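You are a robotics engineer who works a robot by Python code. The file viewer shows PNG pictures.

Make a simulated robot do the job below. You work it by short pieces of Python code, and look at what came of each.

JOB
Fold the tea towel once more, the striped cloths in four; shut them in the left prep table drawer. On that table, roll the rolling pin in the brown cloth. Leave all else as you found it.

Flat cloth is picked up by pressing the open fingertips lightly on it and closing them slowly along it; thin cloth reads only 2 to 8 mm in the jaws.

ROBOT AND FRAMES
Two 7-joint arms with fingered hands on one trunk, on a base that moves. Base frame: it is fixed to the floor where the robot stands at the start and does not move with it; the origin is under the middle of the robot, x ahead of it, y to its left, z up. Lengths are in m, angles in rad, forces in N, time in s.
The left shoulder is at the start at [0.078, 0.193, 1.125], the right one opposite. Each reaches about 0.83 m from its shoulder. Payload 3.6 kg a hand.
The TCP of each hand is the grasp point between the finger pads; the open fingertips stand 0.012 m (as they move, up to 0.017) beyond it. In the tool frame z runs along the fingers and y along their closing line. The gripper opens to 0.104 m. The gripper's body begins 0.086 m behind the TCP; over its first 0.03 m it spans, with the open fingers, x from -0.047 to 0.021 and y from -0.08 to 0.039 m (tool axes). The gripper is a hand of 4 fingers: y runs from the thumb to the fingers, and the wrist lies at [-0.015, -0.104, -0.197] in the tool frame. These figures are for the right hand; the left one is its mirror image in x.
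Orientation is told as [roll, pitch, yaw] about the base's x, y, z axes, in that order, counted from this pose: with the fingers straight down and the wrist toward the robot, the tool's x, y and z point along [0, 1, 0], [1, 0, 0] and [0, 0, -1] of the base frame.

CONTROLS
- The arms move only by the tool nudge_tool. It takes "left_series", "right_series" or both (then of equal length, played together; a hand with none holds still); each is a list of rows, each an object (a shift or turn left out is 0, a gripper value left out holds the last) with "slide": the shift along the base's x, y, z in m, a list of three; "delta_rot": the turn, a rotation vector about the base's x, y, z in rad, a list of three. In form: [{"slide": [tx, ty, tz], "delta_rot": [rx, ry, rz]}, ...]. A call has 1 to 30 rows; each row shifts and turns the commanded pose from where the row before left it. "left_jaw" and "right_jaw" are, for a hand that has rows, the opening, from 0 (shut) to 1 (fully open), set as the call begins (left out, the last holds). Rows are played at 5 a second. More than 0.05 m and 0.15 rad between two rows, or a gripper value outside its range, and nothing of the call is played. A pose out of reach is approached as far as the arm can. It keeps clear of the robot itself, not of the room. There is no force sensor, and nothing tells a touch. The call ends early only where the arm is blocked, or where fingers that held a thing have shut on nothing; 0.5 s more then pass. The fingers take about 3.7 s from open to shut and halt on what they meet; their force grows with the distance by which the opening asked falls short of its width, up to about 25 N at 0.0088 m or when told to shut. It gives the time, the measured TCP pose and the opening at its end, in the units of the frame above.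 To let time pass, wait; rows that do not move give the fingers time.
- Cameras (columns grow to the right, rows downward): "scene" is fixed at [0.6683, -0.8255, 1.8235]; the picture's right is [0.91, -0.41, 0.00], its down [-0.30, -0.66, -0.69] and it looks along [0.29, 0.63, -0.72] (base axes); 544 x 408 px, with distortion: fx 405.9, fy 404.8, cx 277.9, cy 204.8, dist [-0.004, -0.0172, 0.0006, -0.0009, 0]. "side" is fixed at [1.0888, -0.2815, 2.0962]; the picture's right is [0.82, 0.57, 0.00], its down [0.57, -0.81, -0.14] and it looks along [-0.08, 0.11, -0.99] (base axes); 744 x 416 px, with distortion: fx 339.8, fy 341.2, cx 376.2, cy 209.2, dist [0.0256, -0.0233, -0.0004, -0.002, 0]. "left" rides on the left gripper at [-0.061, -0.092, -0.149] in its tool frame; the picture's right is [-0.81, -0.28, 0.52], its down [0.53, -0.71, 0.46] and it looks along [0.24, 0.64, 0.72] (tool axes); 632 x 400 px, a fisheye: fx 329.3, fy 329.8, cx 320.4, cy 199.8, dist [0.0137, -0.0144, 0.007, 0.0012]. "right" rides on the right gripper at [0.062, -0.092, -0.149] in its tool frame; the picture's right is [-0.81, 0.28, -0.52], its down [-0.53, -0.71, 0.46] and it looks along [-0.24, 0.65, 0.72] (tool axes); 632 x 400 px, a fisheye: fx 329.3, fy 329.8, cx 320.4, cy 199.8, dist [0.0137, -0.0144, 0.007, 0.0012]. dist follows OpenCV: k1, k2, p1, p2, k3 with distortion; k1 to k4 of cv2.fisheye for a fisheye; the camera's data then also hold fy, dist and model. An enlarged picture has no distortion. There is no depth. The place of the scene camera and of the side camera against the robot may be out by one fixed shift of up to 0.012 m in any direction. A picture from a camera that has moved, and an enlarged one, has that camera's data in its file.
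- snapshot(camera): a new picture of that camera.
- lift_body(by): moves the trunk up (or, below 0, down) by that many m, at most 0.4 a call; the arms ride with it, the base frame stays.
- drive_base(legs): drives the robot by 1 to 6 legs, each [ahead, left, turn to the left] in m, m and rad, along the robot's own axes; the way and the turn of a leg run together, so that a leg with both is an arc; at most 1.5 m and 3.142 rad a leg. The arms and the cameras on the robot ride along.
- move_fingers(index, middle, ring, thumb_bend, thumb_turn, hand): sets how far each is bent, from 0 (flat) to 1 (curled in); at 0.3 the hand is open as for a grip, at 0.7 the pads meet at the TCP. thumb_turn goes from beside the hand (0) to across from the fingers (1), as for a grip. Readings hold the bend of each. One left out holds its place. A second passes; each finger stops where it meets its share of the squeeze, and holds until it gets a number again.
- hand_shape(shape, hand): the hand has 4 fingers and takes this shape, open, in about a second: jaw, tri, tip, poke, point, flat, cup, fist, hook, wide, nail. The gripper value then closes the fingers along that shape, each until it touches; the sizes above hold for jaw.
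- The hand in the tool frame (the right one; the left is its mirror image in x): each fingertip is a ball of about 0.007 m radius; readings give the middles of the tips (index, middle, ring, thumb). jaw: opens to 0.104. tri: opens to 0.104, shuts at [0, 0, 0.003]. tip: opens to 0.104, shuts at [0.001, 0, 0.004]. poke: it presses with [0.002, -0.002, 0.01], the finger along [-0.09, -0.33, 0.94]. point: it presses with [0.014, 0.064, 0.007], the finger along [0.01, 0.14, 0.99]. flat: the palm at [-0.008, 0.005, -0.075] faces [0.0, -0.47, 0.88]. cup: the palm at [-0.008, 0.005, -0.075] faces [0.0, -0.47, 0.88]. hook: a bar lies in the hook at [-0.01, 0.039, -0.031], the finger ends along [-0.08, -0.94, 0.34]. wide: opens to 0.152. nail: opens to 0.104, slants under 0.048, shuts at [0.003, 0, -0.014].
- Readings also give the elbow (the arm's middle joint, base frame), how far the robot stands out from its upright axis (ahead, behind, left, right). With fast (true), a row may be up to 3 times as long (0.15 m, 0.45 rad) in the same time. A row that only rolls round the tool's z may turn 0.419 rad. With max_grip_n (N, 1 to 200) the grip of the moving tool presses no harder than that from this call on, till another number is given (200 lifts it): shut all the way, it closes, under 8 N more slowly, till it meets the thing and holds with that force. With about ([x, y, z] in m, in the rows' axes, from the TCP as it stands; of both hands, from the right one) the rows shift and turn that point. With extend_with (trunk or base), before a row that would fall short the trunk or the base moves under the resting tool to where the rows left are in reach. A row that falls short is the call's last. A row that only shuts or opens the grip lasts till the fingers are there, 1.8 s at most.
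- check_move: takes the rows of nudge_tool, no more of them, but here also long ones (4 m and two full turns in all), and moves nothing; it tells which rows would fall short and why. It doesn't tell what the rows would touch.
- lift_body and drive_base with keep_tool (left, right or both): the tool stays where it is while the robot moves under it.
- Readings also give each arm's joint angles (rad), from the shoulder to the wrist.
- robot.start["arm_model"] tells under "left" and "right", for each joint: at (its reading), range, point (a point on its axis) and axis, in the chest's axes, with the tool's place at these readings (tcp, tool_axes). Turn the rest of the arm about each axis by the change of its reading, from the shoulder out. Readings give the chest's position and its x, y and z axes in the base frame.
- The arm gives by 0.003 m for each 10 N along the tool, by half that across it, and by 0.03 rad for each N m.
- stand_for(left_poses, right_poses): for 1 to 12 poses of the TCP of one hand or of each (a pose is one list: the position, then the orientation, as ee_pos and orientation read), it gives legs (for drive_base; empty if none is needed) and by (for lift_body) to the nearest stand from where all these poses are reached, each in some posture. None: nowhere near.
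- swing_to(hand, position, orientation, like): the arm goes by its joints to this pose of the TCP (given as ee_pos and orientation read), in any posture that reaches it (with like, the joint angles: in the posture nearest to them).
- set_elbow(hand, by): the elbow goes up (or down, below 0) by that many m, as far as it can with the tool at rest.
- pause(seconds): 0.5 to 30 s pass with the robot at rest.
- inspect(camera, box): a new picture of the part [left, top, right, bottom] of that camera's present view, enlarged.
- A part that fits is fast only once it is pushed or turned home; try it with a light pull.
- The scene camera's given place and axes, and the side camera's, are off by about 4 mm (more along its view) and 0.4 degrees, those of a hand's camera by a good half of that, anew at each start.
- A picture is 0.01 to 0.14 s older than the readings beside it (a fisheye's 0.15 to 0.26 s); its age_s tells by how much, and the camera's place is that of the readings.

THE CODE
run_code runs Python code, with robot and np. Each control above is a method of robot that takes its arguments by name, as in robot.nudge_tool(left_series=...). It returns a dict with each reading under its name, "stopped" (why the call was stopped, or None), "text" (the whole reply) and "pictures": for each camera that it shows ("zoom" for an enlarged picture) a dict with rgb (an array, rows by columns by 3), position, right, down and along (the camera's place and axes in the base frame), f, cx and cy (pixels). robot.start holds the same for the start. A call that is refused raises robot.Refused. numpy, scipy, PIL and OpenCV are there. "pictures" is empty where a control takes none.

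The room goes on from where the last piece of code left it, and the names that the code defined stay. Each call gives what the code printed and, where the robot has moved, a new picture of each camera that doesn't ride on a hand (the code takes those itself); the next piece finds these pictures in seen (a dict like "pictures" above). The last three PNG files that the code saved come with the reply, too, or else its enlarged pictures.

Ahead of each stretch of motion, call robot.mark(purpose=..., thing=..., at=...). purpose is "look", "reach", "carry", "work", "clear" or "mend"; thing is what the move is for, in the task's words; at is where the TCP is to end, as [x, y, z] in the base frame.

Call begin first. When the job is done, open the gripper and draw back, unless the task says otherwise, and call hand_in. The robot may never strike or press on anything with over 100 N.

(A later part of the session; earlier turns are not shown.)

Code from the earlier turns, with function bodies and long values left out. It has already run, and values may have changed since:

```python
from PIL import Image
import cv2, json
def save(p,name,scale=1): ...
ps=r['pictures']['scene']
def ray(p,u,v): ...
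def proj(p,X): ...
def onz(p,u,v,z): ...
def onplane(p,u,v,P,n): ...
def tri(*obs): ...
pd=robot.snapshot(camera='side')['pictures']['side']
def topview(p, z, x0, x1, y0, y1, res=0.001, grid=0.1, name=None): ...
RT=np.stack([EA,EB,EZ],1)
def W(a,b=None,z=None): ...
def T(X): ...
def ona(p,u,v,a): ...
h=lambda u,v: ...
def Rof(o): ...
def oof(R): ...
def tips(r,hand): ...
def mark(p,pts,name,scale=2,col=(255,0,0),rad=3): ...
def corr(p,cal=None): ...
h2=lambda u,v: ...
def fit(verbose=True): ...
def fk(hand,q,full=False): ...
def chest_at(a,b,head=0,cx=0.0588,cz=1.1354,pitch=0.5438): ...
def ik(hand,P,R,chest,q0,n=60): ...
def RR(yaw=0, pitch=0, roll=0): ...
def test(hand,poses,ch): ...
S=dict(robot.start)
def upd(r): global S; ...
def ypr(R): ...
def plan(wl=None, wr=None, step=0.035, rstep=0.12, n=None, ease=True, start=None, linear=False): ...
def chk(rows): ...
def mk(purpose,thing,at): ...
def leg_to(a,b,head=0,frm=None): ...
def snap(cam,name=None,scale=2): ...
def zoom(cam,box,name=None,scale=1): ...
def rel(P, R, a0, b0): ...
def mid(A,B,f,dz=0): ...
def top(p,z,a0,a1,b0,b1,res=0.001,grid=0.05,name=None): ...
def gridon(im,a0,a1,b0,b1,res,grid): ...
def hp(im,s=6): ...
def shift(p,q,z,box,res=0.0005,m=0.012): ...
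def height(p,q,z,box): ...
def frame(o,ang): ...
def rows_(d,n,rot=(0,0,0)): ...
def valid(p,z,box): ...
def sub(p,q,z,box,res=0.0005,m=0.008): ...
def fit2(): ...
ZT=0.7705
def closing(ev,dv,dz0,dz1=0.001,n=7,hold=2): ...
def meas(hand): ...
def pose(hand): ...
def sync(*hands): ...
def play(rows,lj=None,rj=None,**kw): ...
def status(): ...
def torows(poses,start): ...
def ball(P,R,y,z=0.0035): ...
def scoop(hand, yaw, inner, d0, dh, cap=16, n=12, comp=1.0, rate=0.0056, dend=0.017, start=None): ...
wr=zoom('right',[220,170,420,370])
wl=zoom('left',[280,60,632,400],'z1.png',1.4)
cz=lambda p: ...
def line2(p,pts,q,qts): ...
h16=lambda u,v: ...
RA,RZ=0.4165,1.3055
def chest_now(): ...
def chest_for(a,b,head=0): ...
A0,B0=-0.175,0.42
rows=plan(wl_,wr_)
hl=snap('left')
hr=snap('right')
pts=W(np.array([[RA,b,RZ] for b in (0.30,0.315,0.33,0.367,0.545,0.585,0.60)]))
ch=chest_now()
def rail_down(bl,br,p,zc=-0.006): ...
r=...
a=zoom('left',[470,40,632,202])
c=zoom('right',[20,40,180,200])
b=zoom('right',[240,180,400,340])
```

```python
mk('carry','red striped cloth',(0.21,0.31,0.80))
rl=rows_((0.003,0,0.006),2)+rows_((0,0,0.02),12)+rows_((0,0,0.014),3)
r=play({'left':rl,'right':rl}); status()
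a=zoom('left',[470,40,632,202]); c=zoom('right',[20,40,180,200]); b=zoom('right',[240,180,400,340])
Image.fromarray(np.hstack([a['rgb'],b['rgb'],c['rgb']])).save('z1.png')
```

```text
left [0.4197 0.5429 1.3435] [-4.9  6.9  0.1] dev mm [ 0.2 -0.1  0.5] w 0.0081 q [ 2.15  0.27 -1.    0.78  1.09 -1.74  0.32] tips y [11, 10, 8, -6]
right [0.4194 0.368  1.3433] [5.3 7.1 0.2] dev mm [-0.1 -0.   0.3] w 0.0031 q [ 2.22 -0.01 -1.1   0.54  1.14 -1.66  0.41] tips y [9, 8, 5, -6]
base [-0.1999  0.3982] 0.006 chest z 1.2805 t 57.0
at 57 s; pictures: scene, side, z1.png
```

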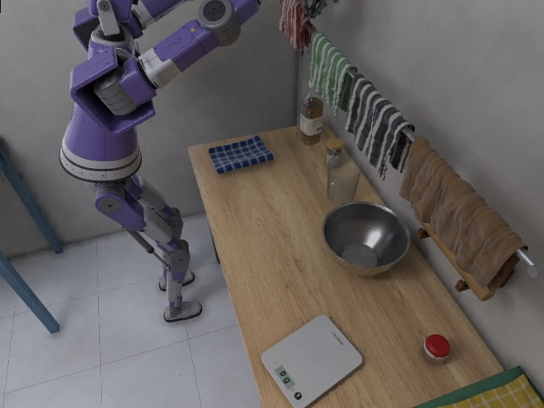

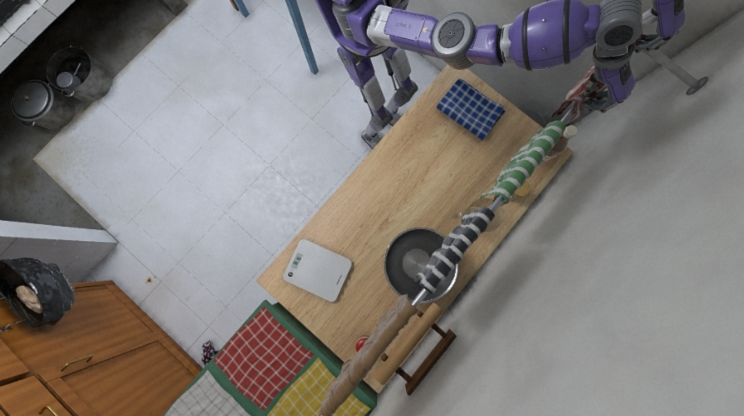

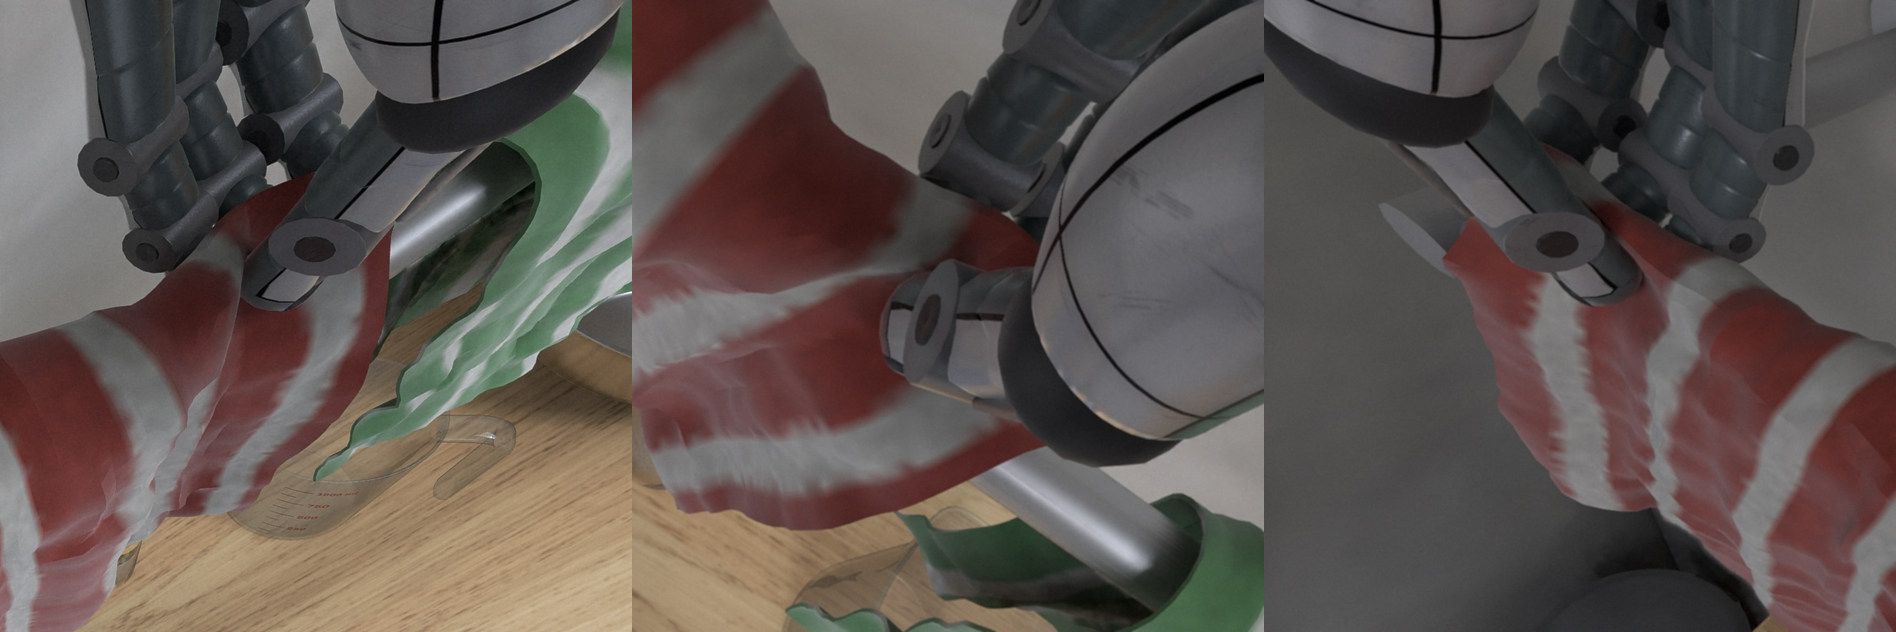

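```python
def both(wps,bl,br,yaw=5):
    L=[((w[0],bl+(w[3] if len(w)>3 else 0),w[1]),RR(-yaw,w[2])) for w in wps]; R=[((w[0],br+(w[3] if len(w)>3 else 0),w[1]),RR(yaw,w[2])) for w in wps]
    return L,R
rows=plan(*both([(0.395,1.385,0),(0.35,1.425,-8),(0.29,1.43,-10),(0.26,1.39,-8)],0.544,0.367),step=0.02)
r=play(rows,lj=0,rj=0,max_grip_n=20); status()
if not r['stopped']:
    r=upd(robot.drive_base(legs=[leg_to(-0.265,0.21)])); sync(); status()
hl=snap('left'); hr=snap('right'); Image.fromarray(np.hstack([hl['rgb'],hr['rgb']])).save('l.png')
c=zoom('scene',[130,0,330,150],'z1.png',1.5)
```

```text
left [0.26   0.5441 1.3905] [-4.9 -7.9 -0. ] dev mm [-0.   0.1  0.5] w 0.0053 q [ 2.3   0.75 -1.13  1.8   1.42 -1.78  0.92] tips y [11, 8, 4, -4]
right [0.2599 0.367  1.3906] [ 5.1 -7.9  0.1] dev mm [-0.1 -0.   0.6] w 0.0 q [ 2.35  0.45 -1.2   1.7   1.38 -1.78  1.12] tips y [7, 6, -1, -3]
base [-0.1999  0.3981] 0.006 chest z 1.2802 t 61.2
left [0.1942 0.3554 1.3904] [-5.2 -7.9  0. ] dev mm [0. 0. 0.] w 0.0053 q [ 2.3   0.75 -1.13  1.8   1.42 -1.78  0.91] tips y [11, 8, 4, -4]
right [0.1933 0.1784 1.3905] [ 4.8 -7.9  0.1] dev mm [0. 0. 0.] w 0.0 q [ 2.35  0.45 -1.2   1.7   1.38 -1.78  1.12] tips y [7, 6, 0, -3]
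base [-0.2625  0.2146] -0.004 chest z 1.2802 t 64.2
at 65 s; pictures: scene, side, l.png, z1.png
```

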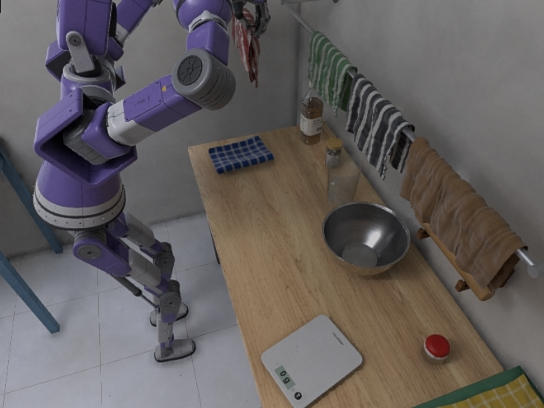

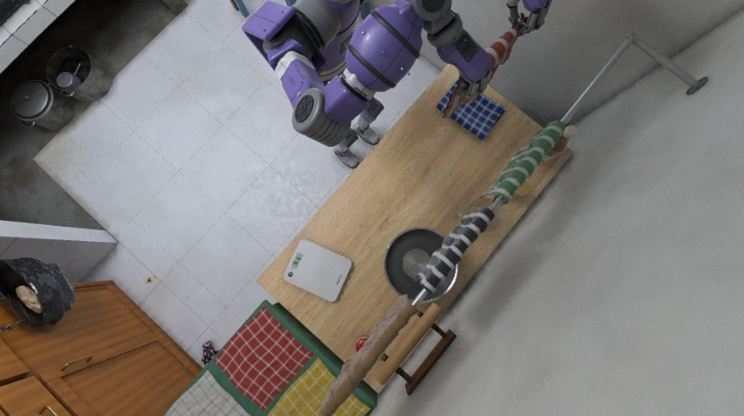

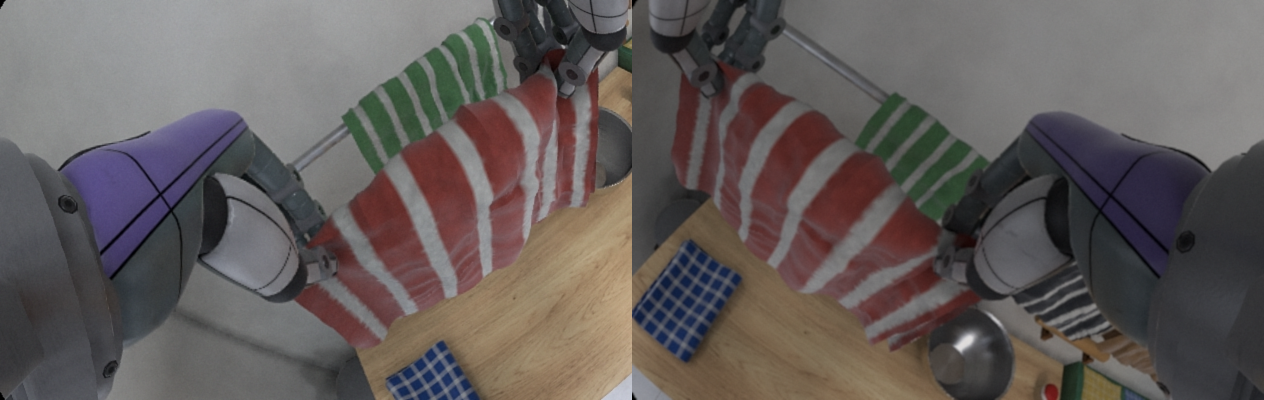

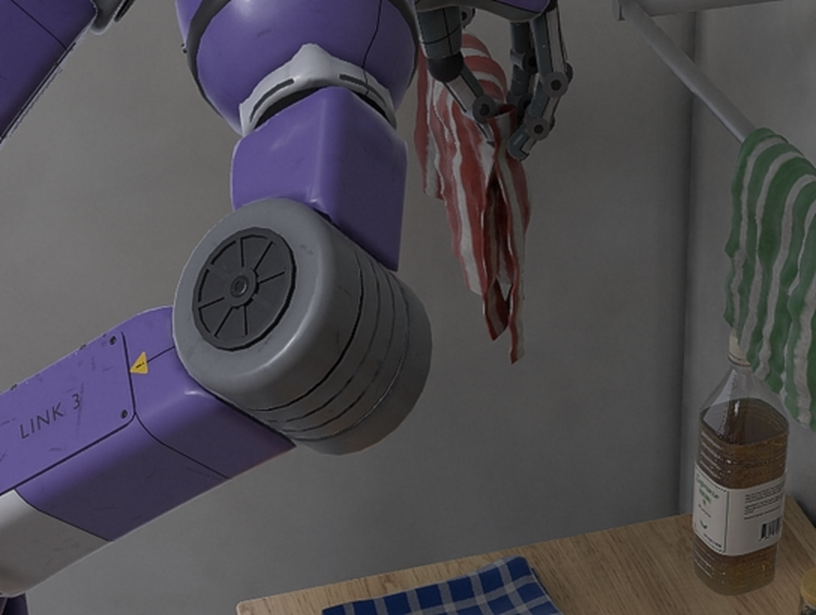

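```python
hs=lambda u,v,s:((u+.5)/s-.5,(v+.5)/s-.5)
X,e=tri((hl,588,205),(c,*hs(495,336,1.5))); print('front R',T(X),e)
X,e=tri((hr,260,350),(c,*hs(515,362,1.5))); print('back R',T(X),e)
X,e=tri((hl,378,346),(hr,52,187)); print('front L',T(X),e)
X,e=tri((hl,486,274),(hr,179,291)); print('front mid',T(X),e)
bl,br=0.294,0.117
L1,R1=both([(0.15,1.2,2,0.035),(0.075,1.0,10,0.005),(0.052,0.95,13,0)],bl,br)
rows=plan(L1,R1); chk(rows)
```

```text
front R [0.1755 0.1673 1.2602] [0.0032, 0.0032]
back R [0.1845 0.146  1.2517] [0.0013, 0.0013]
front L [0.1937 0.3939 1.2396] [0.001, 0.001]
front mid [0.3396 0.238  0.8917] [0.0025, 0.0025]
17 rows: every row is in reach
left fingertips at the last pose, as now bent (base frame): [[0.914, 0.261, 0.944], [0.915, 0.276, 0.945], [0.913, 0.294, 0.951], [0.901, 0.268, 0.95]]
right fingertips at the last pose, as now bent (base frame): [[0.895, 0.099, 0.945], [0.893, 0.082, 0.945], [0.886, 0.065, 0.952], [0.884, 0.093, 0.95]]
at 65 s; pictures: scene, side
```

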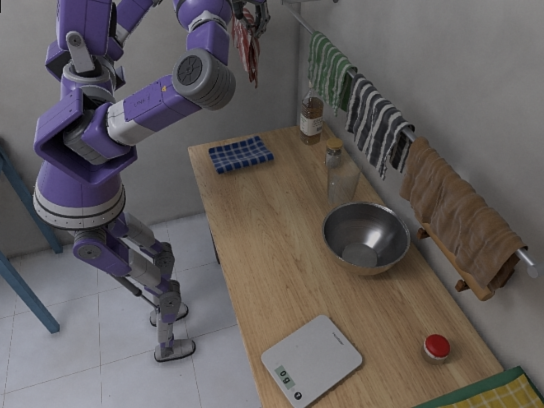

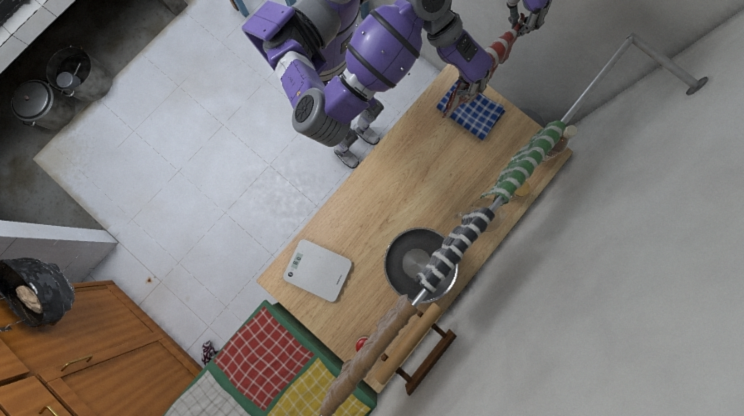

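```python
def lay_rows(bl,br,a0,L=0.145,p1=28,db0=0.0,pre=()):
    zt=ZT+L
    d=both(list(pre)+[(a0+0.02,1.05,8,db0*0.15),(a0-0.012,zt+0.045,13,0)],bl,br)
    r1=plan(*d,step=0.04,ease=False)
    w=both([(a0-0.005,zt+0.02,14),(a0+0.022,zt-0.005,16),(a0+0.06,zt-0.04,19),(a0+0.105,zt-0.08,23),(a0+0.14,ZT+0.04,p1-1),(a0+0.16,ZT+0.028,p1)],bl,br)
    r2=plan(*w,step=0.017,start={'left':(np.array(d[0][-1][0]),d[0][-1][1]),'right':(np.array(d[1][-1][0]),d[1][-1][1])})
    return {k:r1[k]+r2[k] for k in r1}
rows=lay_rows(bl,br,0.052,pre=[(0.16,1.28,-3,0.05)],db0=0.06); print(len(rows['left']))
mk('carry','red striped cloth',(0.212,bl,ZT+0.028))
r=play(rows); status()
hl=snap('left'); hr=snap('right'); Image.fromarray(np.hstack([hl['rgb'],hr['rgb']])).save('l.png')
def tops(ps_,z,box,res=0.0006,name='t1.png'): Image.fromarray(np.hstack([top(p,z,*box,res) for p in ps_])).save(name)
def zoomT(cam,box,z=0.775,name=None,scale=1):
    base=corr(ps if cam=='scene' else pd) if cam in('scene','side') else snap(cam)
    uv=proj(base,W(np.array([[a,b,z] for a in box[:2] for b in box[2:]]))); H,Wd=base['rgb'].shape[:2]
    return zoom(cam,[max(0,uv[:,0].min()),max(0,uv[:,1].min()),min(Wd,uv[:,0].max()),min(H,uv[:,1].max())],name,scale)
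box=(0.02,0.28,0.05,0.37); tops([zoomT('side',box),zoomT('scene',box)],0.775,box)
```

```text
30
left [0.2117 0.2929 0.7985] [-5.2 28.  -0.4] dev mm [-0.3 -1.1  0. ] w 0.0053 q [ 1.38  0.42 -1.66  1.26  1.1  -1.08  0.89] tips y [11, 8, 4, -4]
right [0.2117 0.117  0.7985] [ 5.3 28.1  0.3] dev mm [-0.3 -0.   0. ] w 0.0 q [ 1.42  0.43 -1.73  1.26  1.15 -1.04  0.89] tips y [7, 6, -2, -3]
base [-0.2625  0.2146] -0.004 chest z 1.28 t 71.6
at 72 s; pictures: scene, side, l.png, t1.png
```

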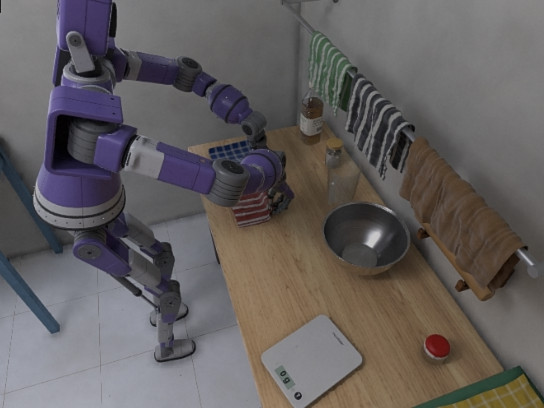

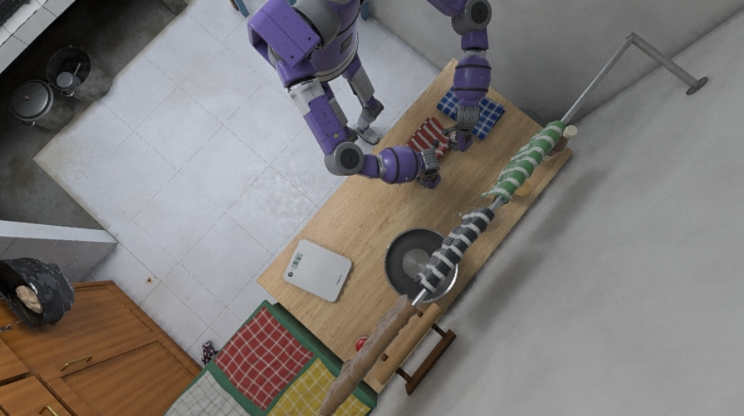

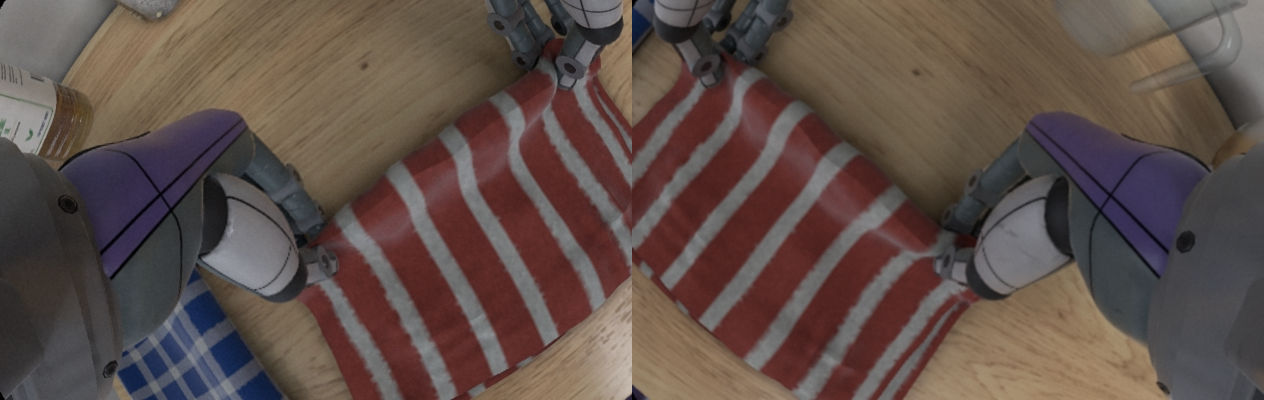

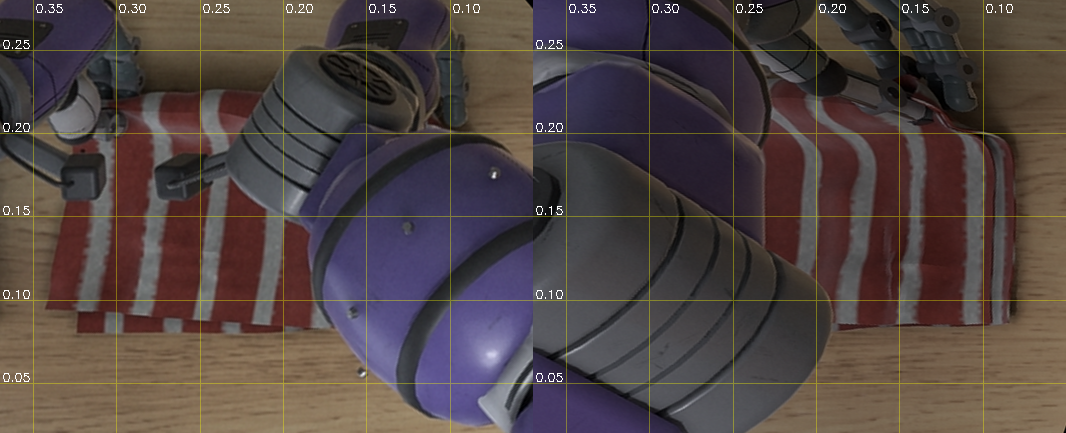

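```python
mk('clear','red striped cloth',(0.24,bl,0.84))
rl=rows_((0,0,0.001),2)+rows_((0.024,0,0.008),4)+rows_((0.004,0,0.03),2)
r=play({'left':rl,'right':rl},lj=0.3,rj=0.3)
mk('reach','red striped cloth',(0.195,0.10,0.785))
rows=plan([((0.235,0.25,0.875),RR(-45,14)),((0.20,0.105,0.855),RR(-90,3))],[((0.15,0.085,0.875),RR(55,8)),((0.10,0.095,0.855),RR(90,-3))])
chk(rows)
```

```text
18 rows: every row is in reach
left fingertips at the last pose, as now bent (base frame): [[1.026, 0.044, 0.85], [1.043, 0.041, 0.85], [1.058, 0.04, 0.854], [1.036, 0.088, 0.853]]
right fingertips at the last pose, as now bent (base frame): [[0.93, 0.088, 0.851], [0.947, 0.087, 0.852], [0.963, 0.085, 0.855], [0.931, 0.041, 0.851]]
at 74 s; pictures: scene, side
```

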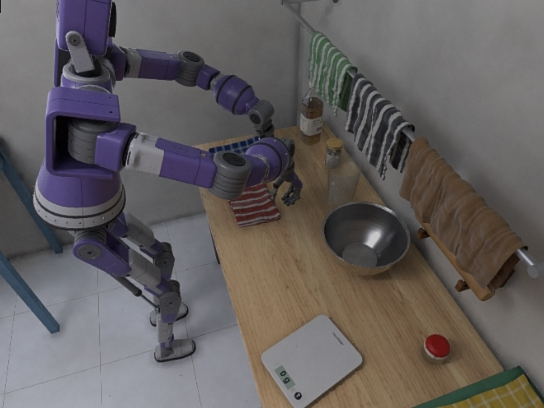

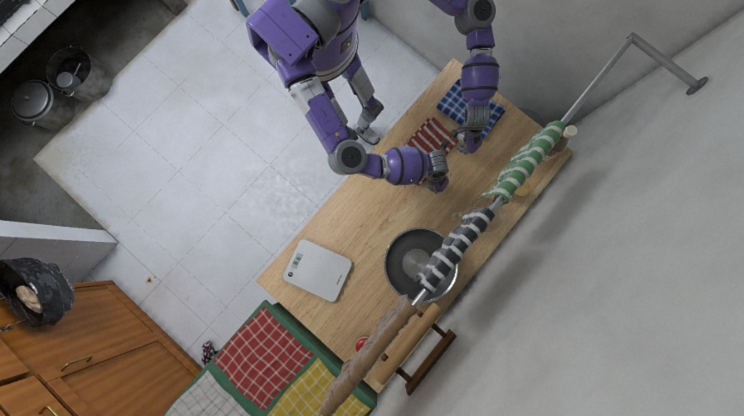

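```python
hl=snap('left'); hr=snap('right')
box=(0.04,0.28,0.05,0.37); v=[zoomT('side',box),zoomT('scene',box),hl,hr]
ims=[top(p,0.775,*box,0.0005,0.02) for p in v]; Image.fromarray(np.vstack([np.hstack(ims[:2]),np.hstack(ims[2:])])).save('t1.png')
```

```text
at 74 s; pictures: t1.png
```

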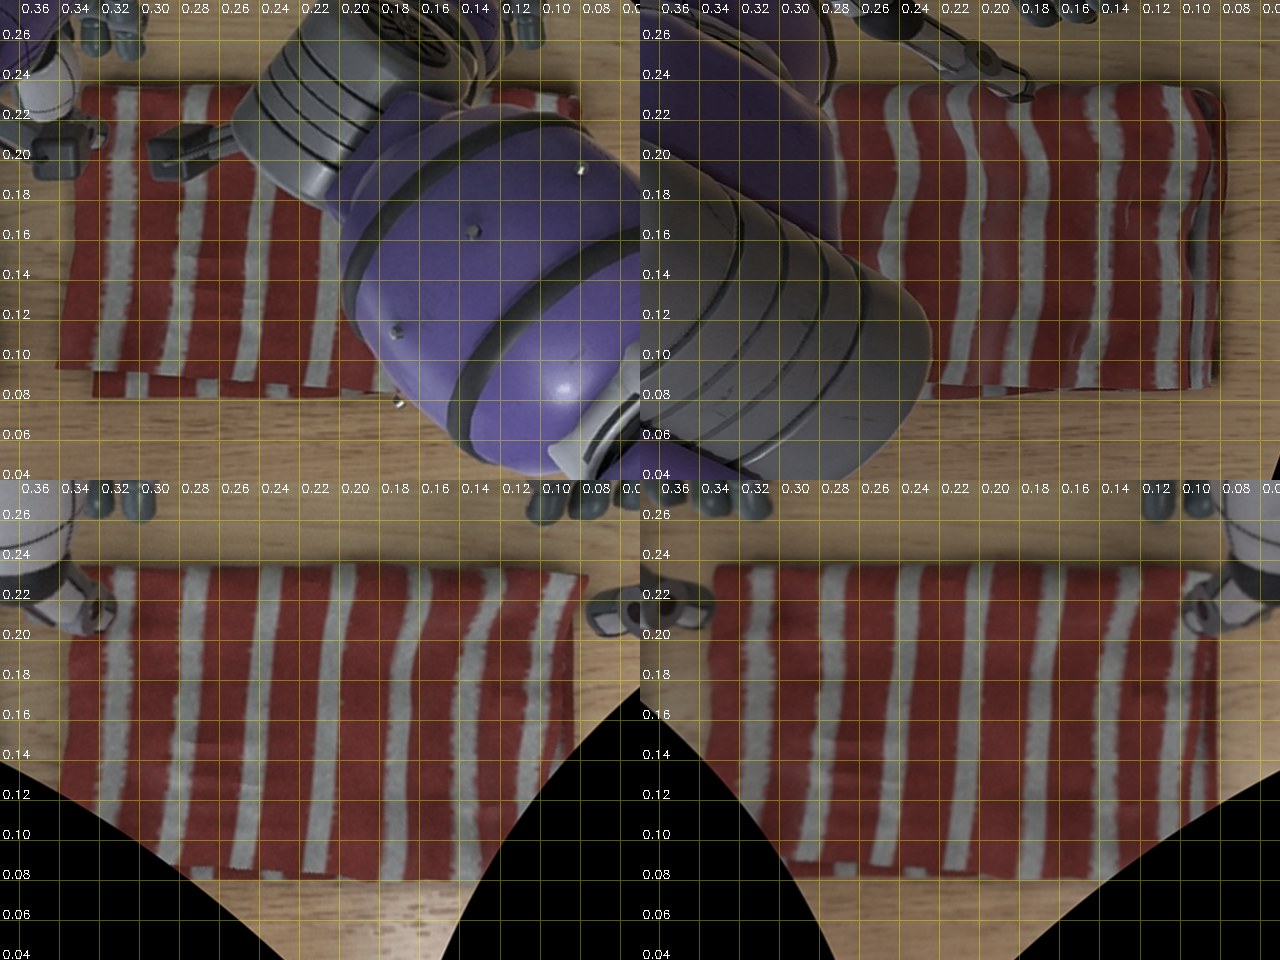

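```python
def astride(a,b_in,yaw,inner,d,dh,zout=0.7775):
    # pose with the inner tip at (a,b_in), dh higher than the outer tip, whose middle is at zout
    t=np.degrees(np.arcsin(dh/d)); R=RR(yaw,-inner*t-0.8)
    return np.array([a,b_in,zout+dh])-RT.T@R@np.array([0,inner*d/2,0.0035]),R
def up(p,dz,d=(0,0)): return (p[0]+np.array([d[0],d[1],dz]),p[1])
def cat(*rs): return {k:sum((r[k] for r in rs),[]) for k in rs[0]}
D0=0.067; DH=0.003
gL=astride(0.200,0.113,-90,-1,D0,DH); gR=astride(0.104,0.121,90,+1,D0,DH)
r1=plan([((0.235,0.24,0.865),RR(-45,14)),up(gL,0.045)],[((0.15,0.085,0.865),RR(55,8)),up(gR,0.045)])
r2=plan([gL],[gR],n=5,start={'left':up(gL,0.045),'right':up(gR,0.045)})
r=play(cat(r1,r2),lj=0.5,rj=0.5,max_grip_n=200); status(); print(T(tips(S,'left'))[[0,3]],T(tips(S,'right'))[[0,3]])
def hands(name='z1.png',bl=(230,130,470,370),br=(170,130,410,370)):
    global wl,wr
    wl=zoom('left',bl); wr=zoom('right',br); Image.fromarray(np.hstack([wl['rgb'],wr['rgb']])).save(name)
hands()
```

```text
left [0.1996 0.0792 0.7828] [-89.8   1.8   0. ] dev mm [-0.4 -0.2 -0.2] w 0.0502 q [ 1.25 -0.03 -1.52  0.77  1.64 -0.78 -1.  ] tips y [34, 33, 34, -34]
right [0.1044 0.0873 0.784 ] [89.9 -3.3  0. ] dev mm [ 0.4 -0.   2. ] w 0.0493 q [ 1.25  0.84 -1.74  1.58  1.94 -0.57 -1.29] tips y [33, 33, 32, -34]
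base [-0.2625  0.2146] -0.004 chest z 1.28 t 79.5
[[0.194  0.0457 0.7785]
 [0.1997 0.1131 0.7809]] [[0.0987 0.1202 0.7807]
 [0.1041 0.0533 0.7791]]
at 79 s; pictures: scene, side, z1.png
```

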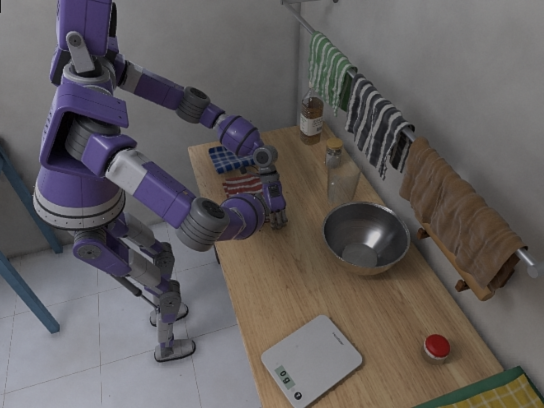

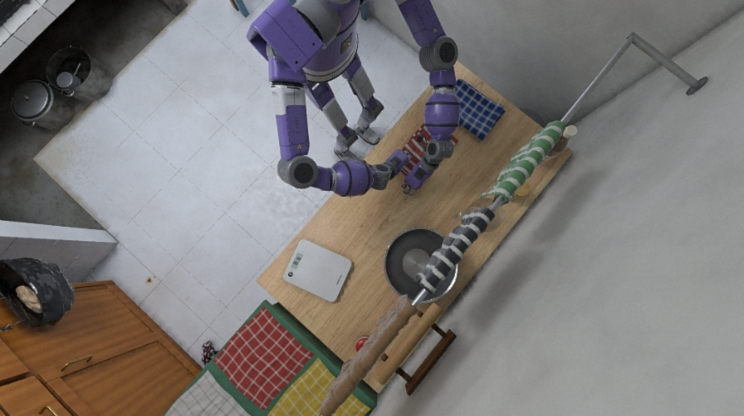

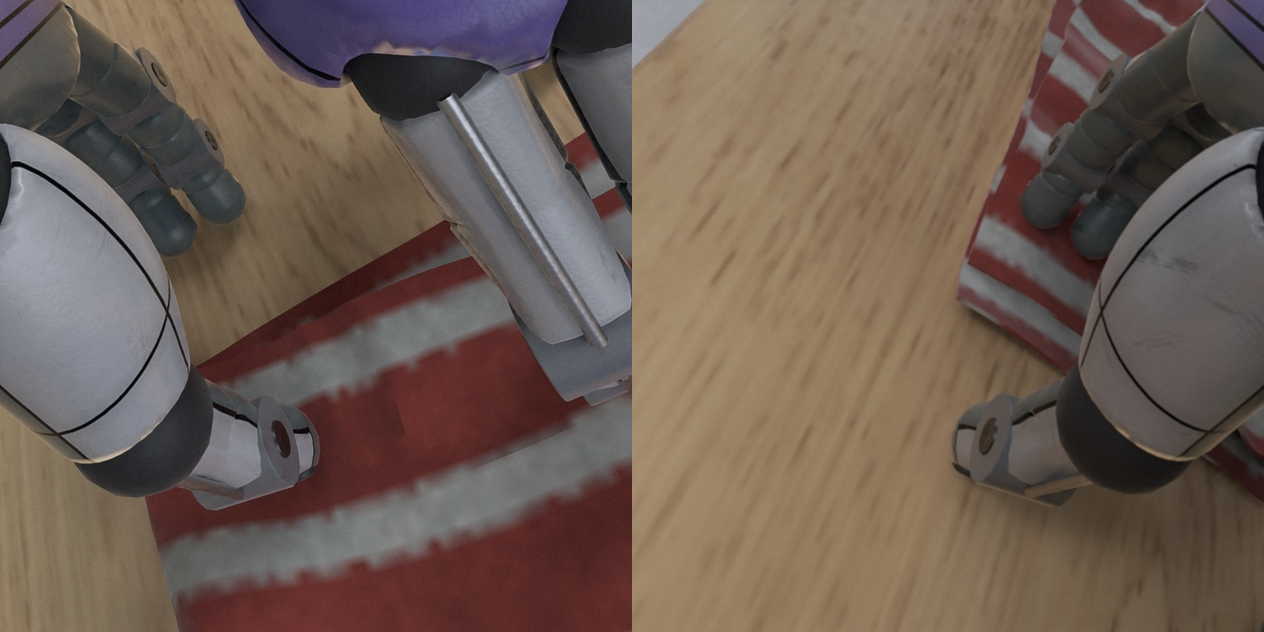

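```python
def addfirst(rows,d): rows[0]['slide']=list(np.array(rows[0]['slide'])+RT@np.array(d,float)); return rows
sl=addfirst(scoop('left',-90,-1,D0,DH,cap=10,n=11),(0,0,-0.002)); sr=scoop('right',90,+1,D0,DH,cap=10,n=11)
r=play({'left':sl,'right':sr},lj=0,rj=0); status()
mk('work','red striped cloth',(0.2,0.30,0.80))
r=play({'left':rows_((0,0.012,0.032),4),'right':rows_((0,0.012,0.032),4)}); status()
hands()
```

```text
left [0.1999 0.1031 0.7827] [-90.2   8.9  -0.1] dev mm [-0.1 -1.   2.1] w 0.0 q [ 1.29 -0.02 -1.59  0.81  1.55 -0.84 -0.88] tips y [5, 0, 0, 0]
right [0.1056 0.1131 0.7859] [ 89.9 -10.8  -0.1] dev mm [1.6 1.1 3.6] w 0.0 q [ 1.14  0.82 -1.6   1.52  2.1  -0.6  -1.48] tips y [-1, 1, 0, -13]
base [-0.2625  0.2147] -0.004 chest z 1.2799 t 82.1
left [0.1999 0.1154 0.8132] [-90.2   9.1  -0. ] dev mm [-0.1 -0.6  0.6] w 0.0 q [ 1.37  0.08 -1.64  1.    1.56 -0.85 -0.76] tips y [4, -1, 0, 0]
right [0.1039 0.1238 0.814 ] [ 89.8 -10.7   0.1] dev mm [-0.1 -0.2 -0.3] w 0.0 q [ 1.23  0.85 -1.66  1.63  2.05 -0.56 -1.35] tips y [-3, 1, 0, -9]
base [-0.2625  0.2146] -0.004 chest z 1.28 t 83.4
at 83 s; pictures: scene, side, z1.png
```

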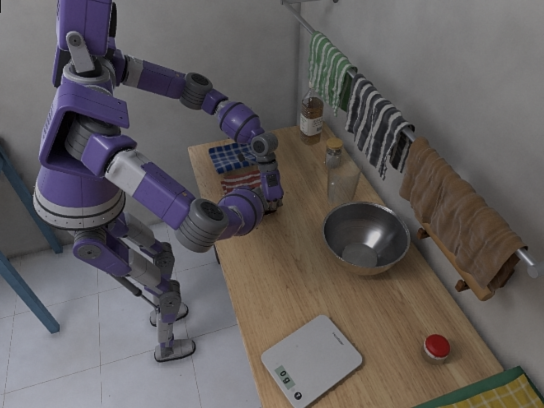

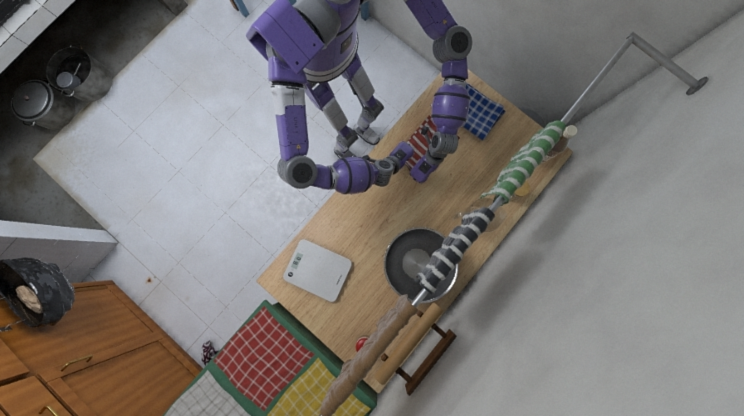

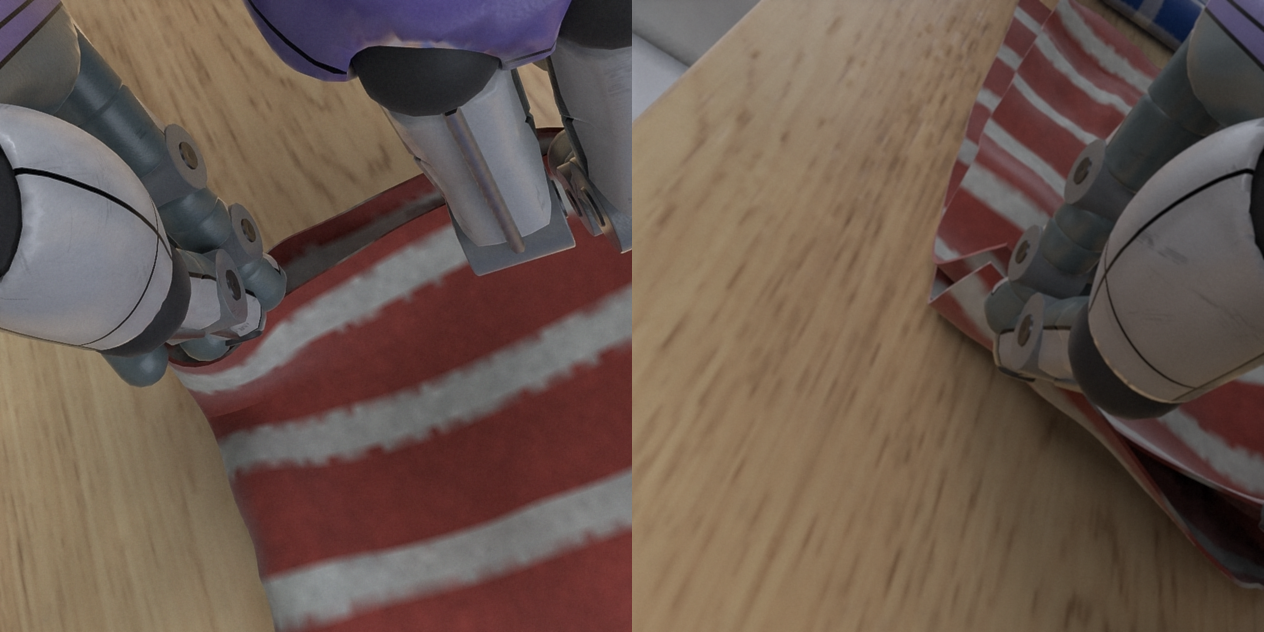

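```python
hands('z1.png',(270,200,400,330),(260,190,390,320))
c=zoom('scene',[225,170,305,230],'z2.png',1.6)
hl=snap('left'); hr=snap('right'); Image.fromarray(np.hstack([hl['rgb'],hr['rgb']])).save('l.png')
print(S['left_fingertips'],S['right_fingertips'])
```

```text
[[-0.0074, 0.0039, 0.0055], [0.0102, -0.0007, 0.0041], [0.0269, -0.0001, 0.0008], [0.0004, -0.0002, 0.0033]] [[0.0048, -0.0027, 0.0036], [-0.0109, 0.0009, 0.0035], [-0.0283, -0.0004, -0.0007], [-0.0021, -0.0094, 0.0029]]
at 83 s; pictures: z1.png, z2.png, l.png
```

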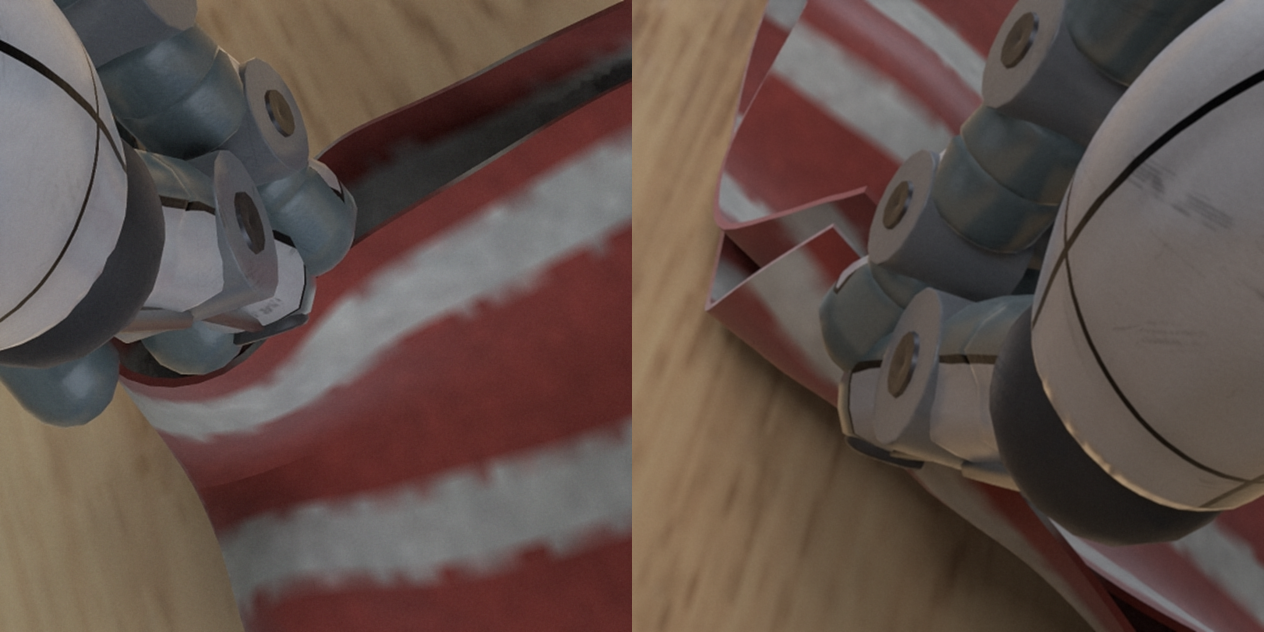

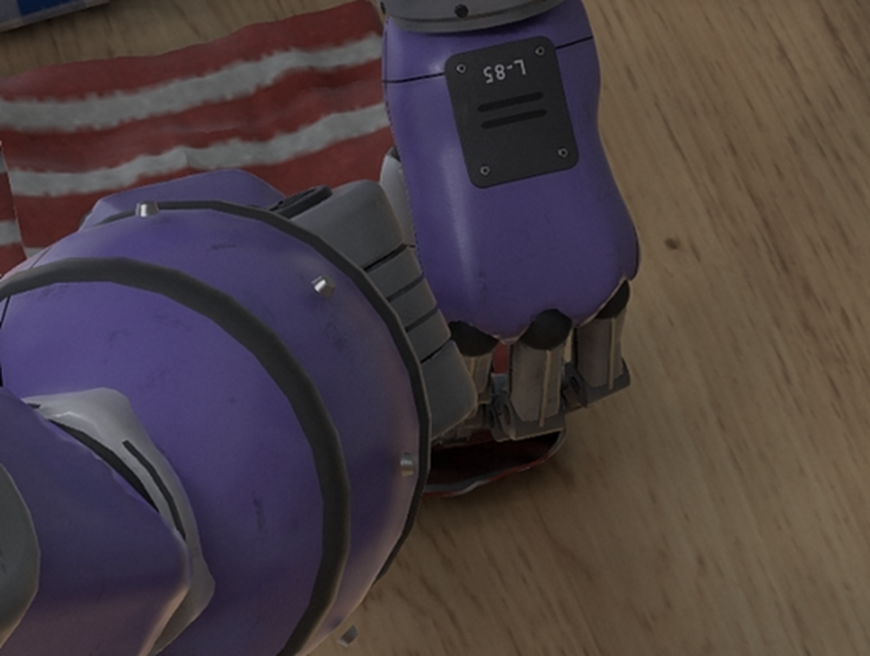

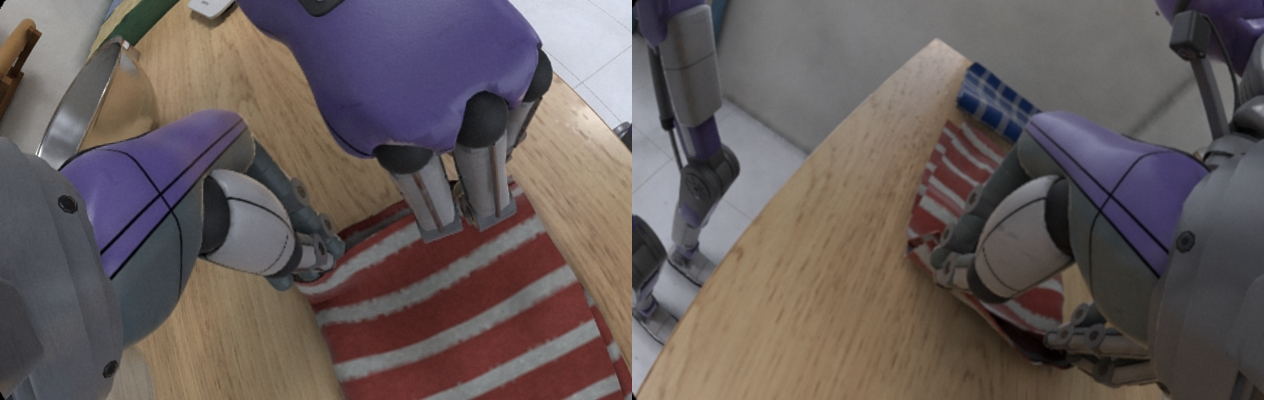

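```python
a=zoom('right',[360,270,520,400]); b=zoom('side',[385,150,455,205])
b2=cv2.resize(b['rgb'],None,fx=632/b['rgb'].shape[0],fy=632/b['rgb'].shape[0])
Image.fromarray(np.hstack([a['rgb'][:632],b2[:632]])).save('z1.png'); za=a
box=(0.06,0.26,0.05,0.25); ims=[top(p,0.778,*box,0.0005,0.02) for p in (hl,hr,c)]; Image.fromarray(np.hstack(ims)).save('t1.png')
```

```text
at 83 s; pictures: z1.png, t1.png
```

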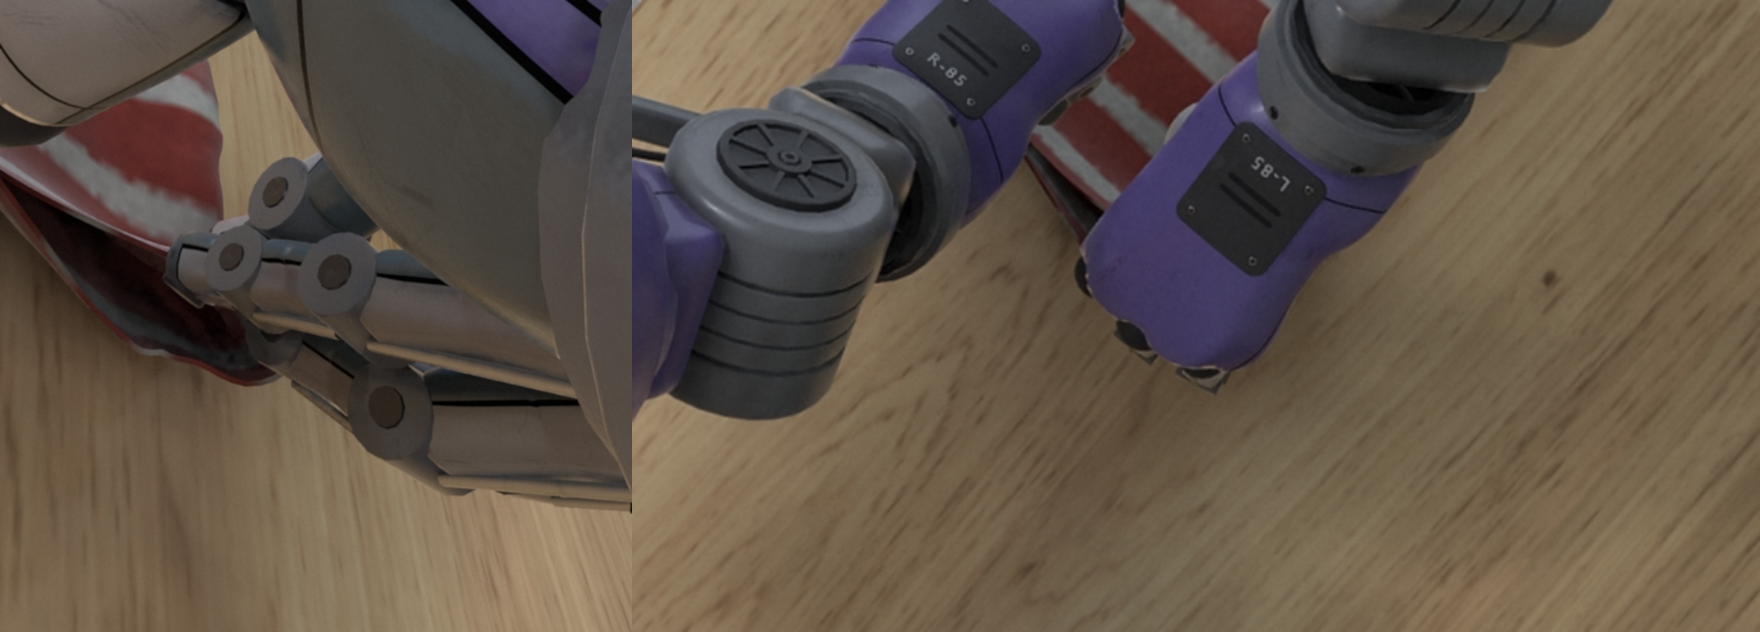

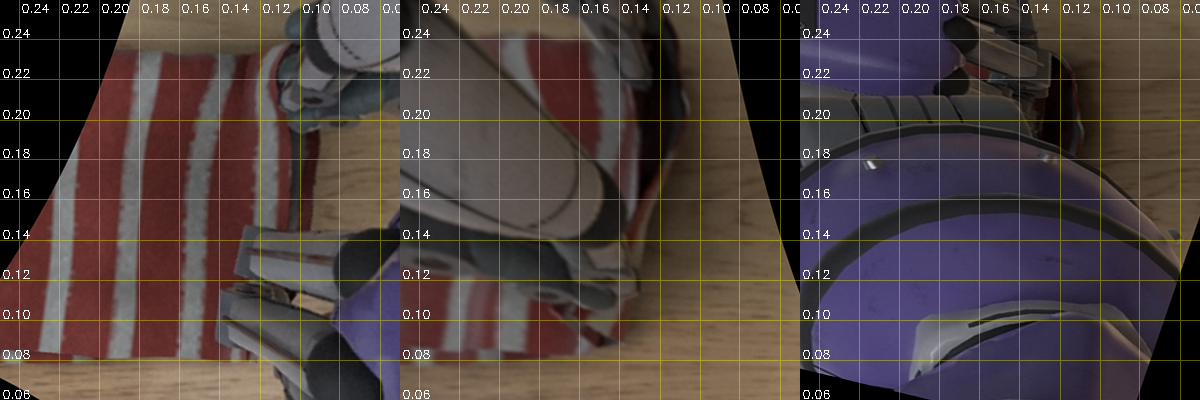

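```python
def arc(hand,a0,a1,b0,b1,zend=0.799,pend=33,k=0.85):
    # b0: where the pinched point lay, b1: where it is to end
    c=(b0+b1)/2; Rr=(b1-b0)/2; s=1 if hand=='right' else -1; p0=ypr(pose(hand)[1])[1]; out=[]
    for f,hh,pf in [(-0.55,0.68,0.1),(-0.25,0.90,0.25),(0.05,1.0,0.45),(0.4,0.88,0.68),(0.72,0.62,0.88)]:
        out.append(((a0+(a1-a0)*(f+1)/2,c+f*Rr,0.782+hh*k*Rr),RR(90*s,p0+(s*pend-p0)*pf)))
    out.append(((a1,b1,zend),RR(90*s,s*pend))); return out
rows=plan(arc('left',0.2,0.2,0.093,0.320),arc('right',0.104,0.105,0.111,0.302),step=0.015); print(len(rows['left']))
r=play(rows); status()
hands('z1.png',(250,60,632,400),(150,130,420,400))
```

```text
21
left [0.1993 0.3205 0.7989] [-90.2 -33.    0.1] dev mm [-0.7  0.5 -0.1] w 0.0 q [ 0.99  0.45 -1.    0.63  2.32 -1.31 -2.05] tips y [5, 3, 4, -3]
right [0.1049 0.3031 0.799 ] [90.2 32.8 -0.2] dev mm [-0.1  1.1  0. ] w 0.0 q [ 1.47 -0.09 -1.96  1.19  1.33 -1.05 -0.17] tips y [-3, 1, 0, -8]
base [-0.2625  0.2146] -0.004 chest z 1.2805 t 88.1
at 88 s; pictures: scene, side, z1.png
```

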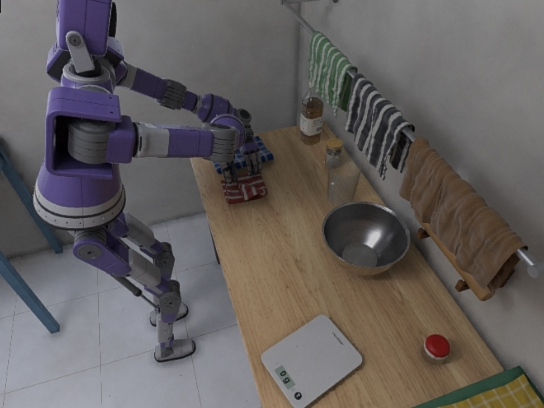

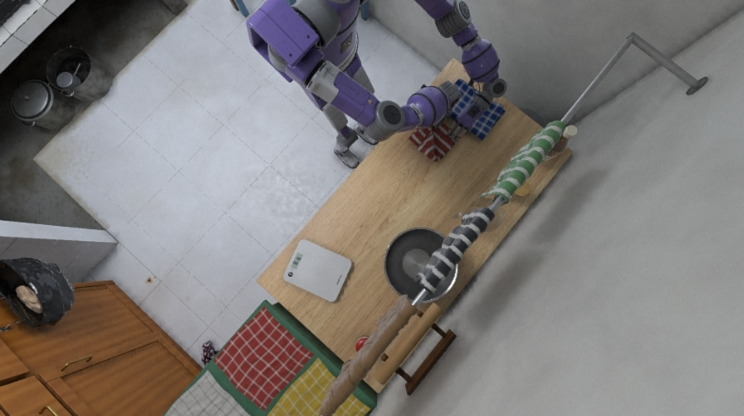

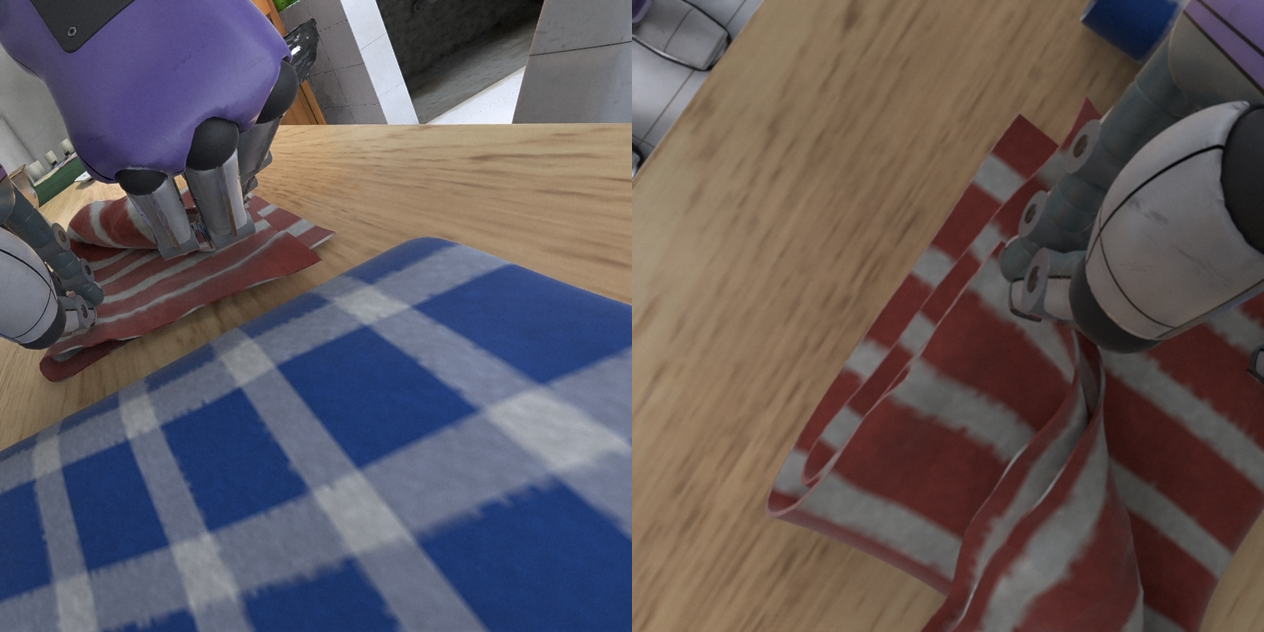

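```python
box=(0.04,0.28,0.12,0.37); zs=zoomT('side',box); zc=zoomT('scene',box); hr=snap('right'); hl=snap('left')
ims=[top(p,0.78,*box,0.0005,0.02) for p in (zs,zc,hr)]; Image.fromarray(np.hstack(ims)).save('t1.png')
a=zoom('left',[250,140,380,270]); b2=cv2.resize(zc['rgb'],None,fx=632/zc['rgb'].shape[0],fy=632/zc['rgb'].shape[0]); zl_=a
Image.fromarray(np.hstack([a['rgb'][:632],b2[:632]])).save('z1.png')
```

```text
at 88 s; pictures: t1.png, z1.png
```

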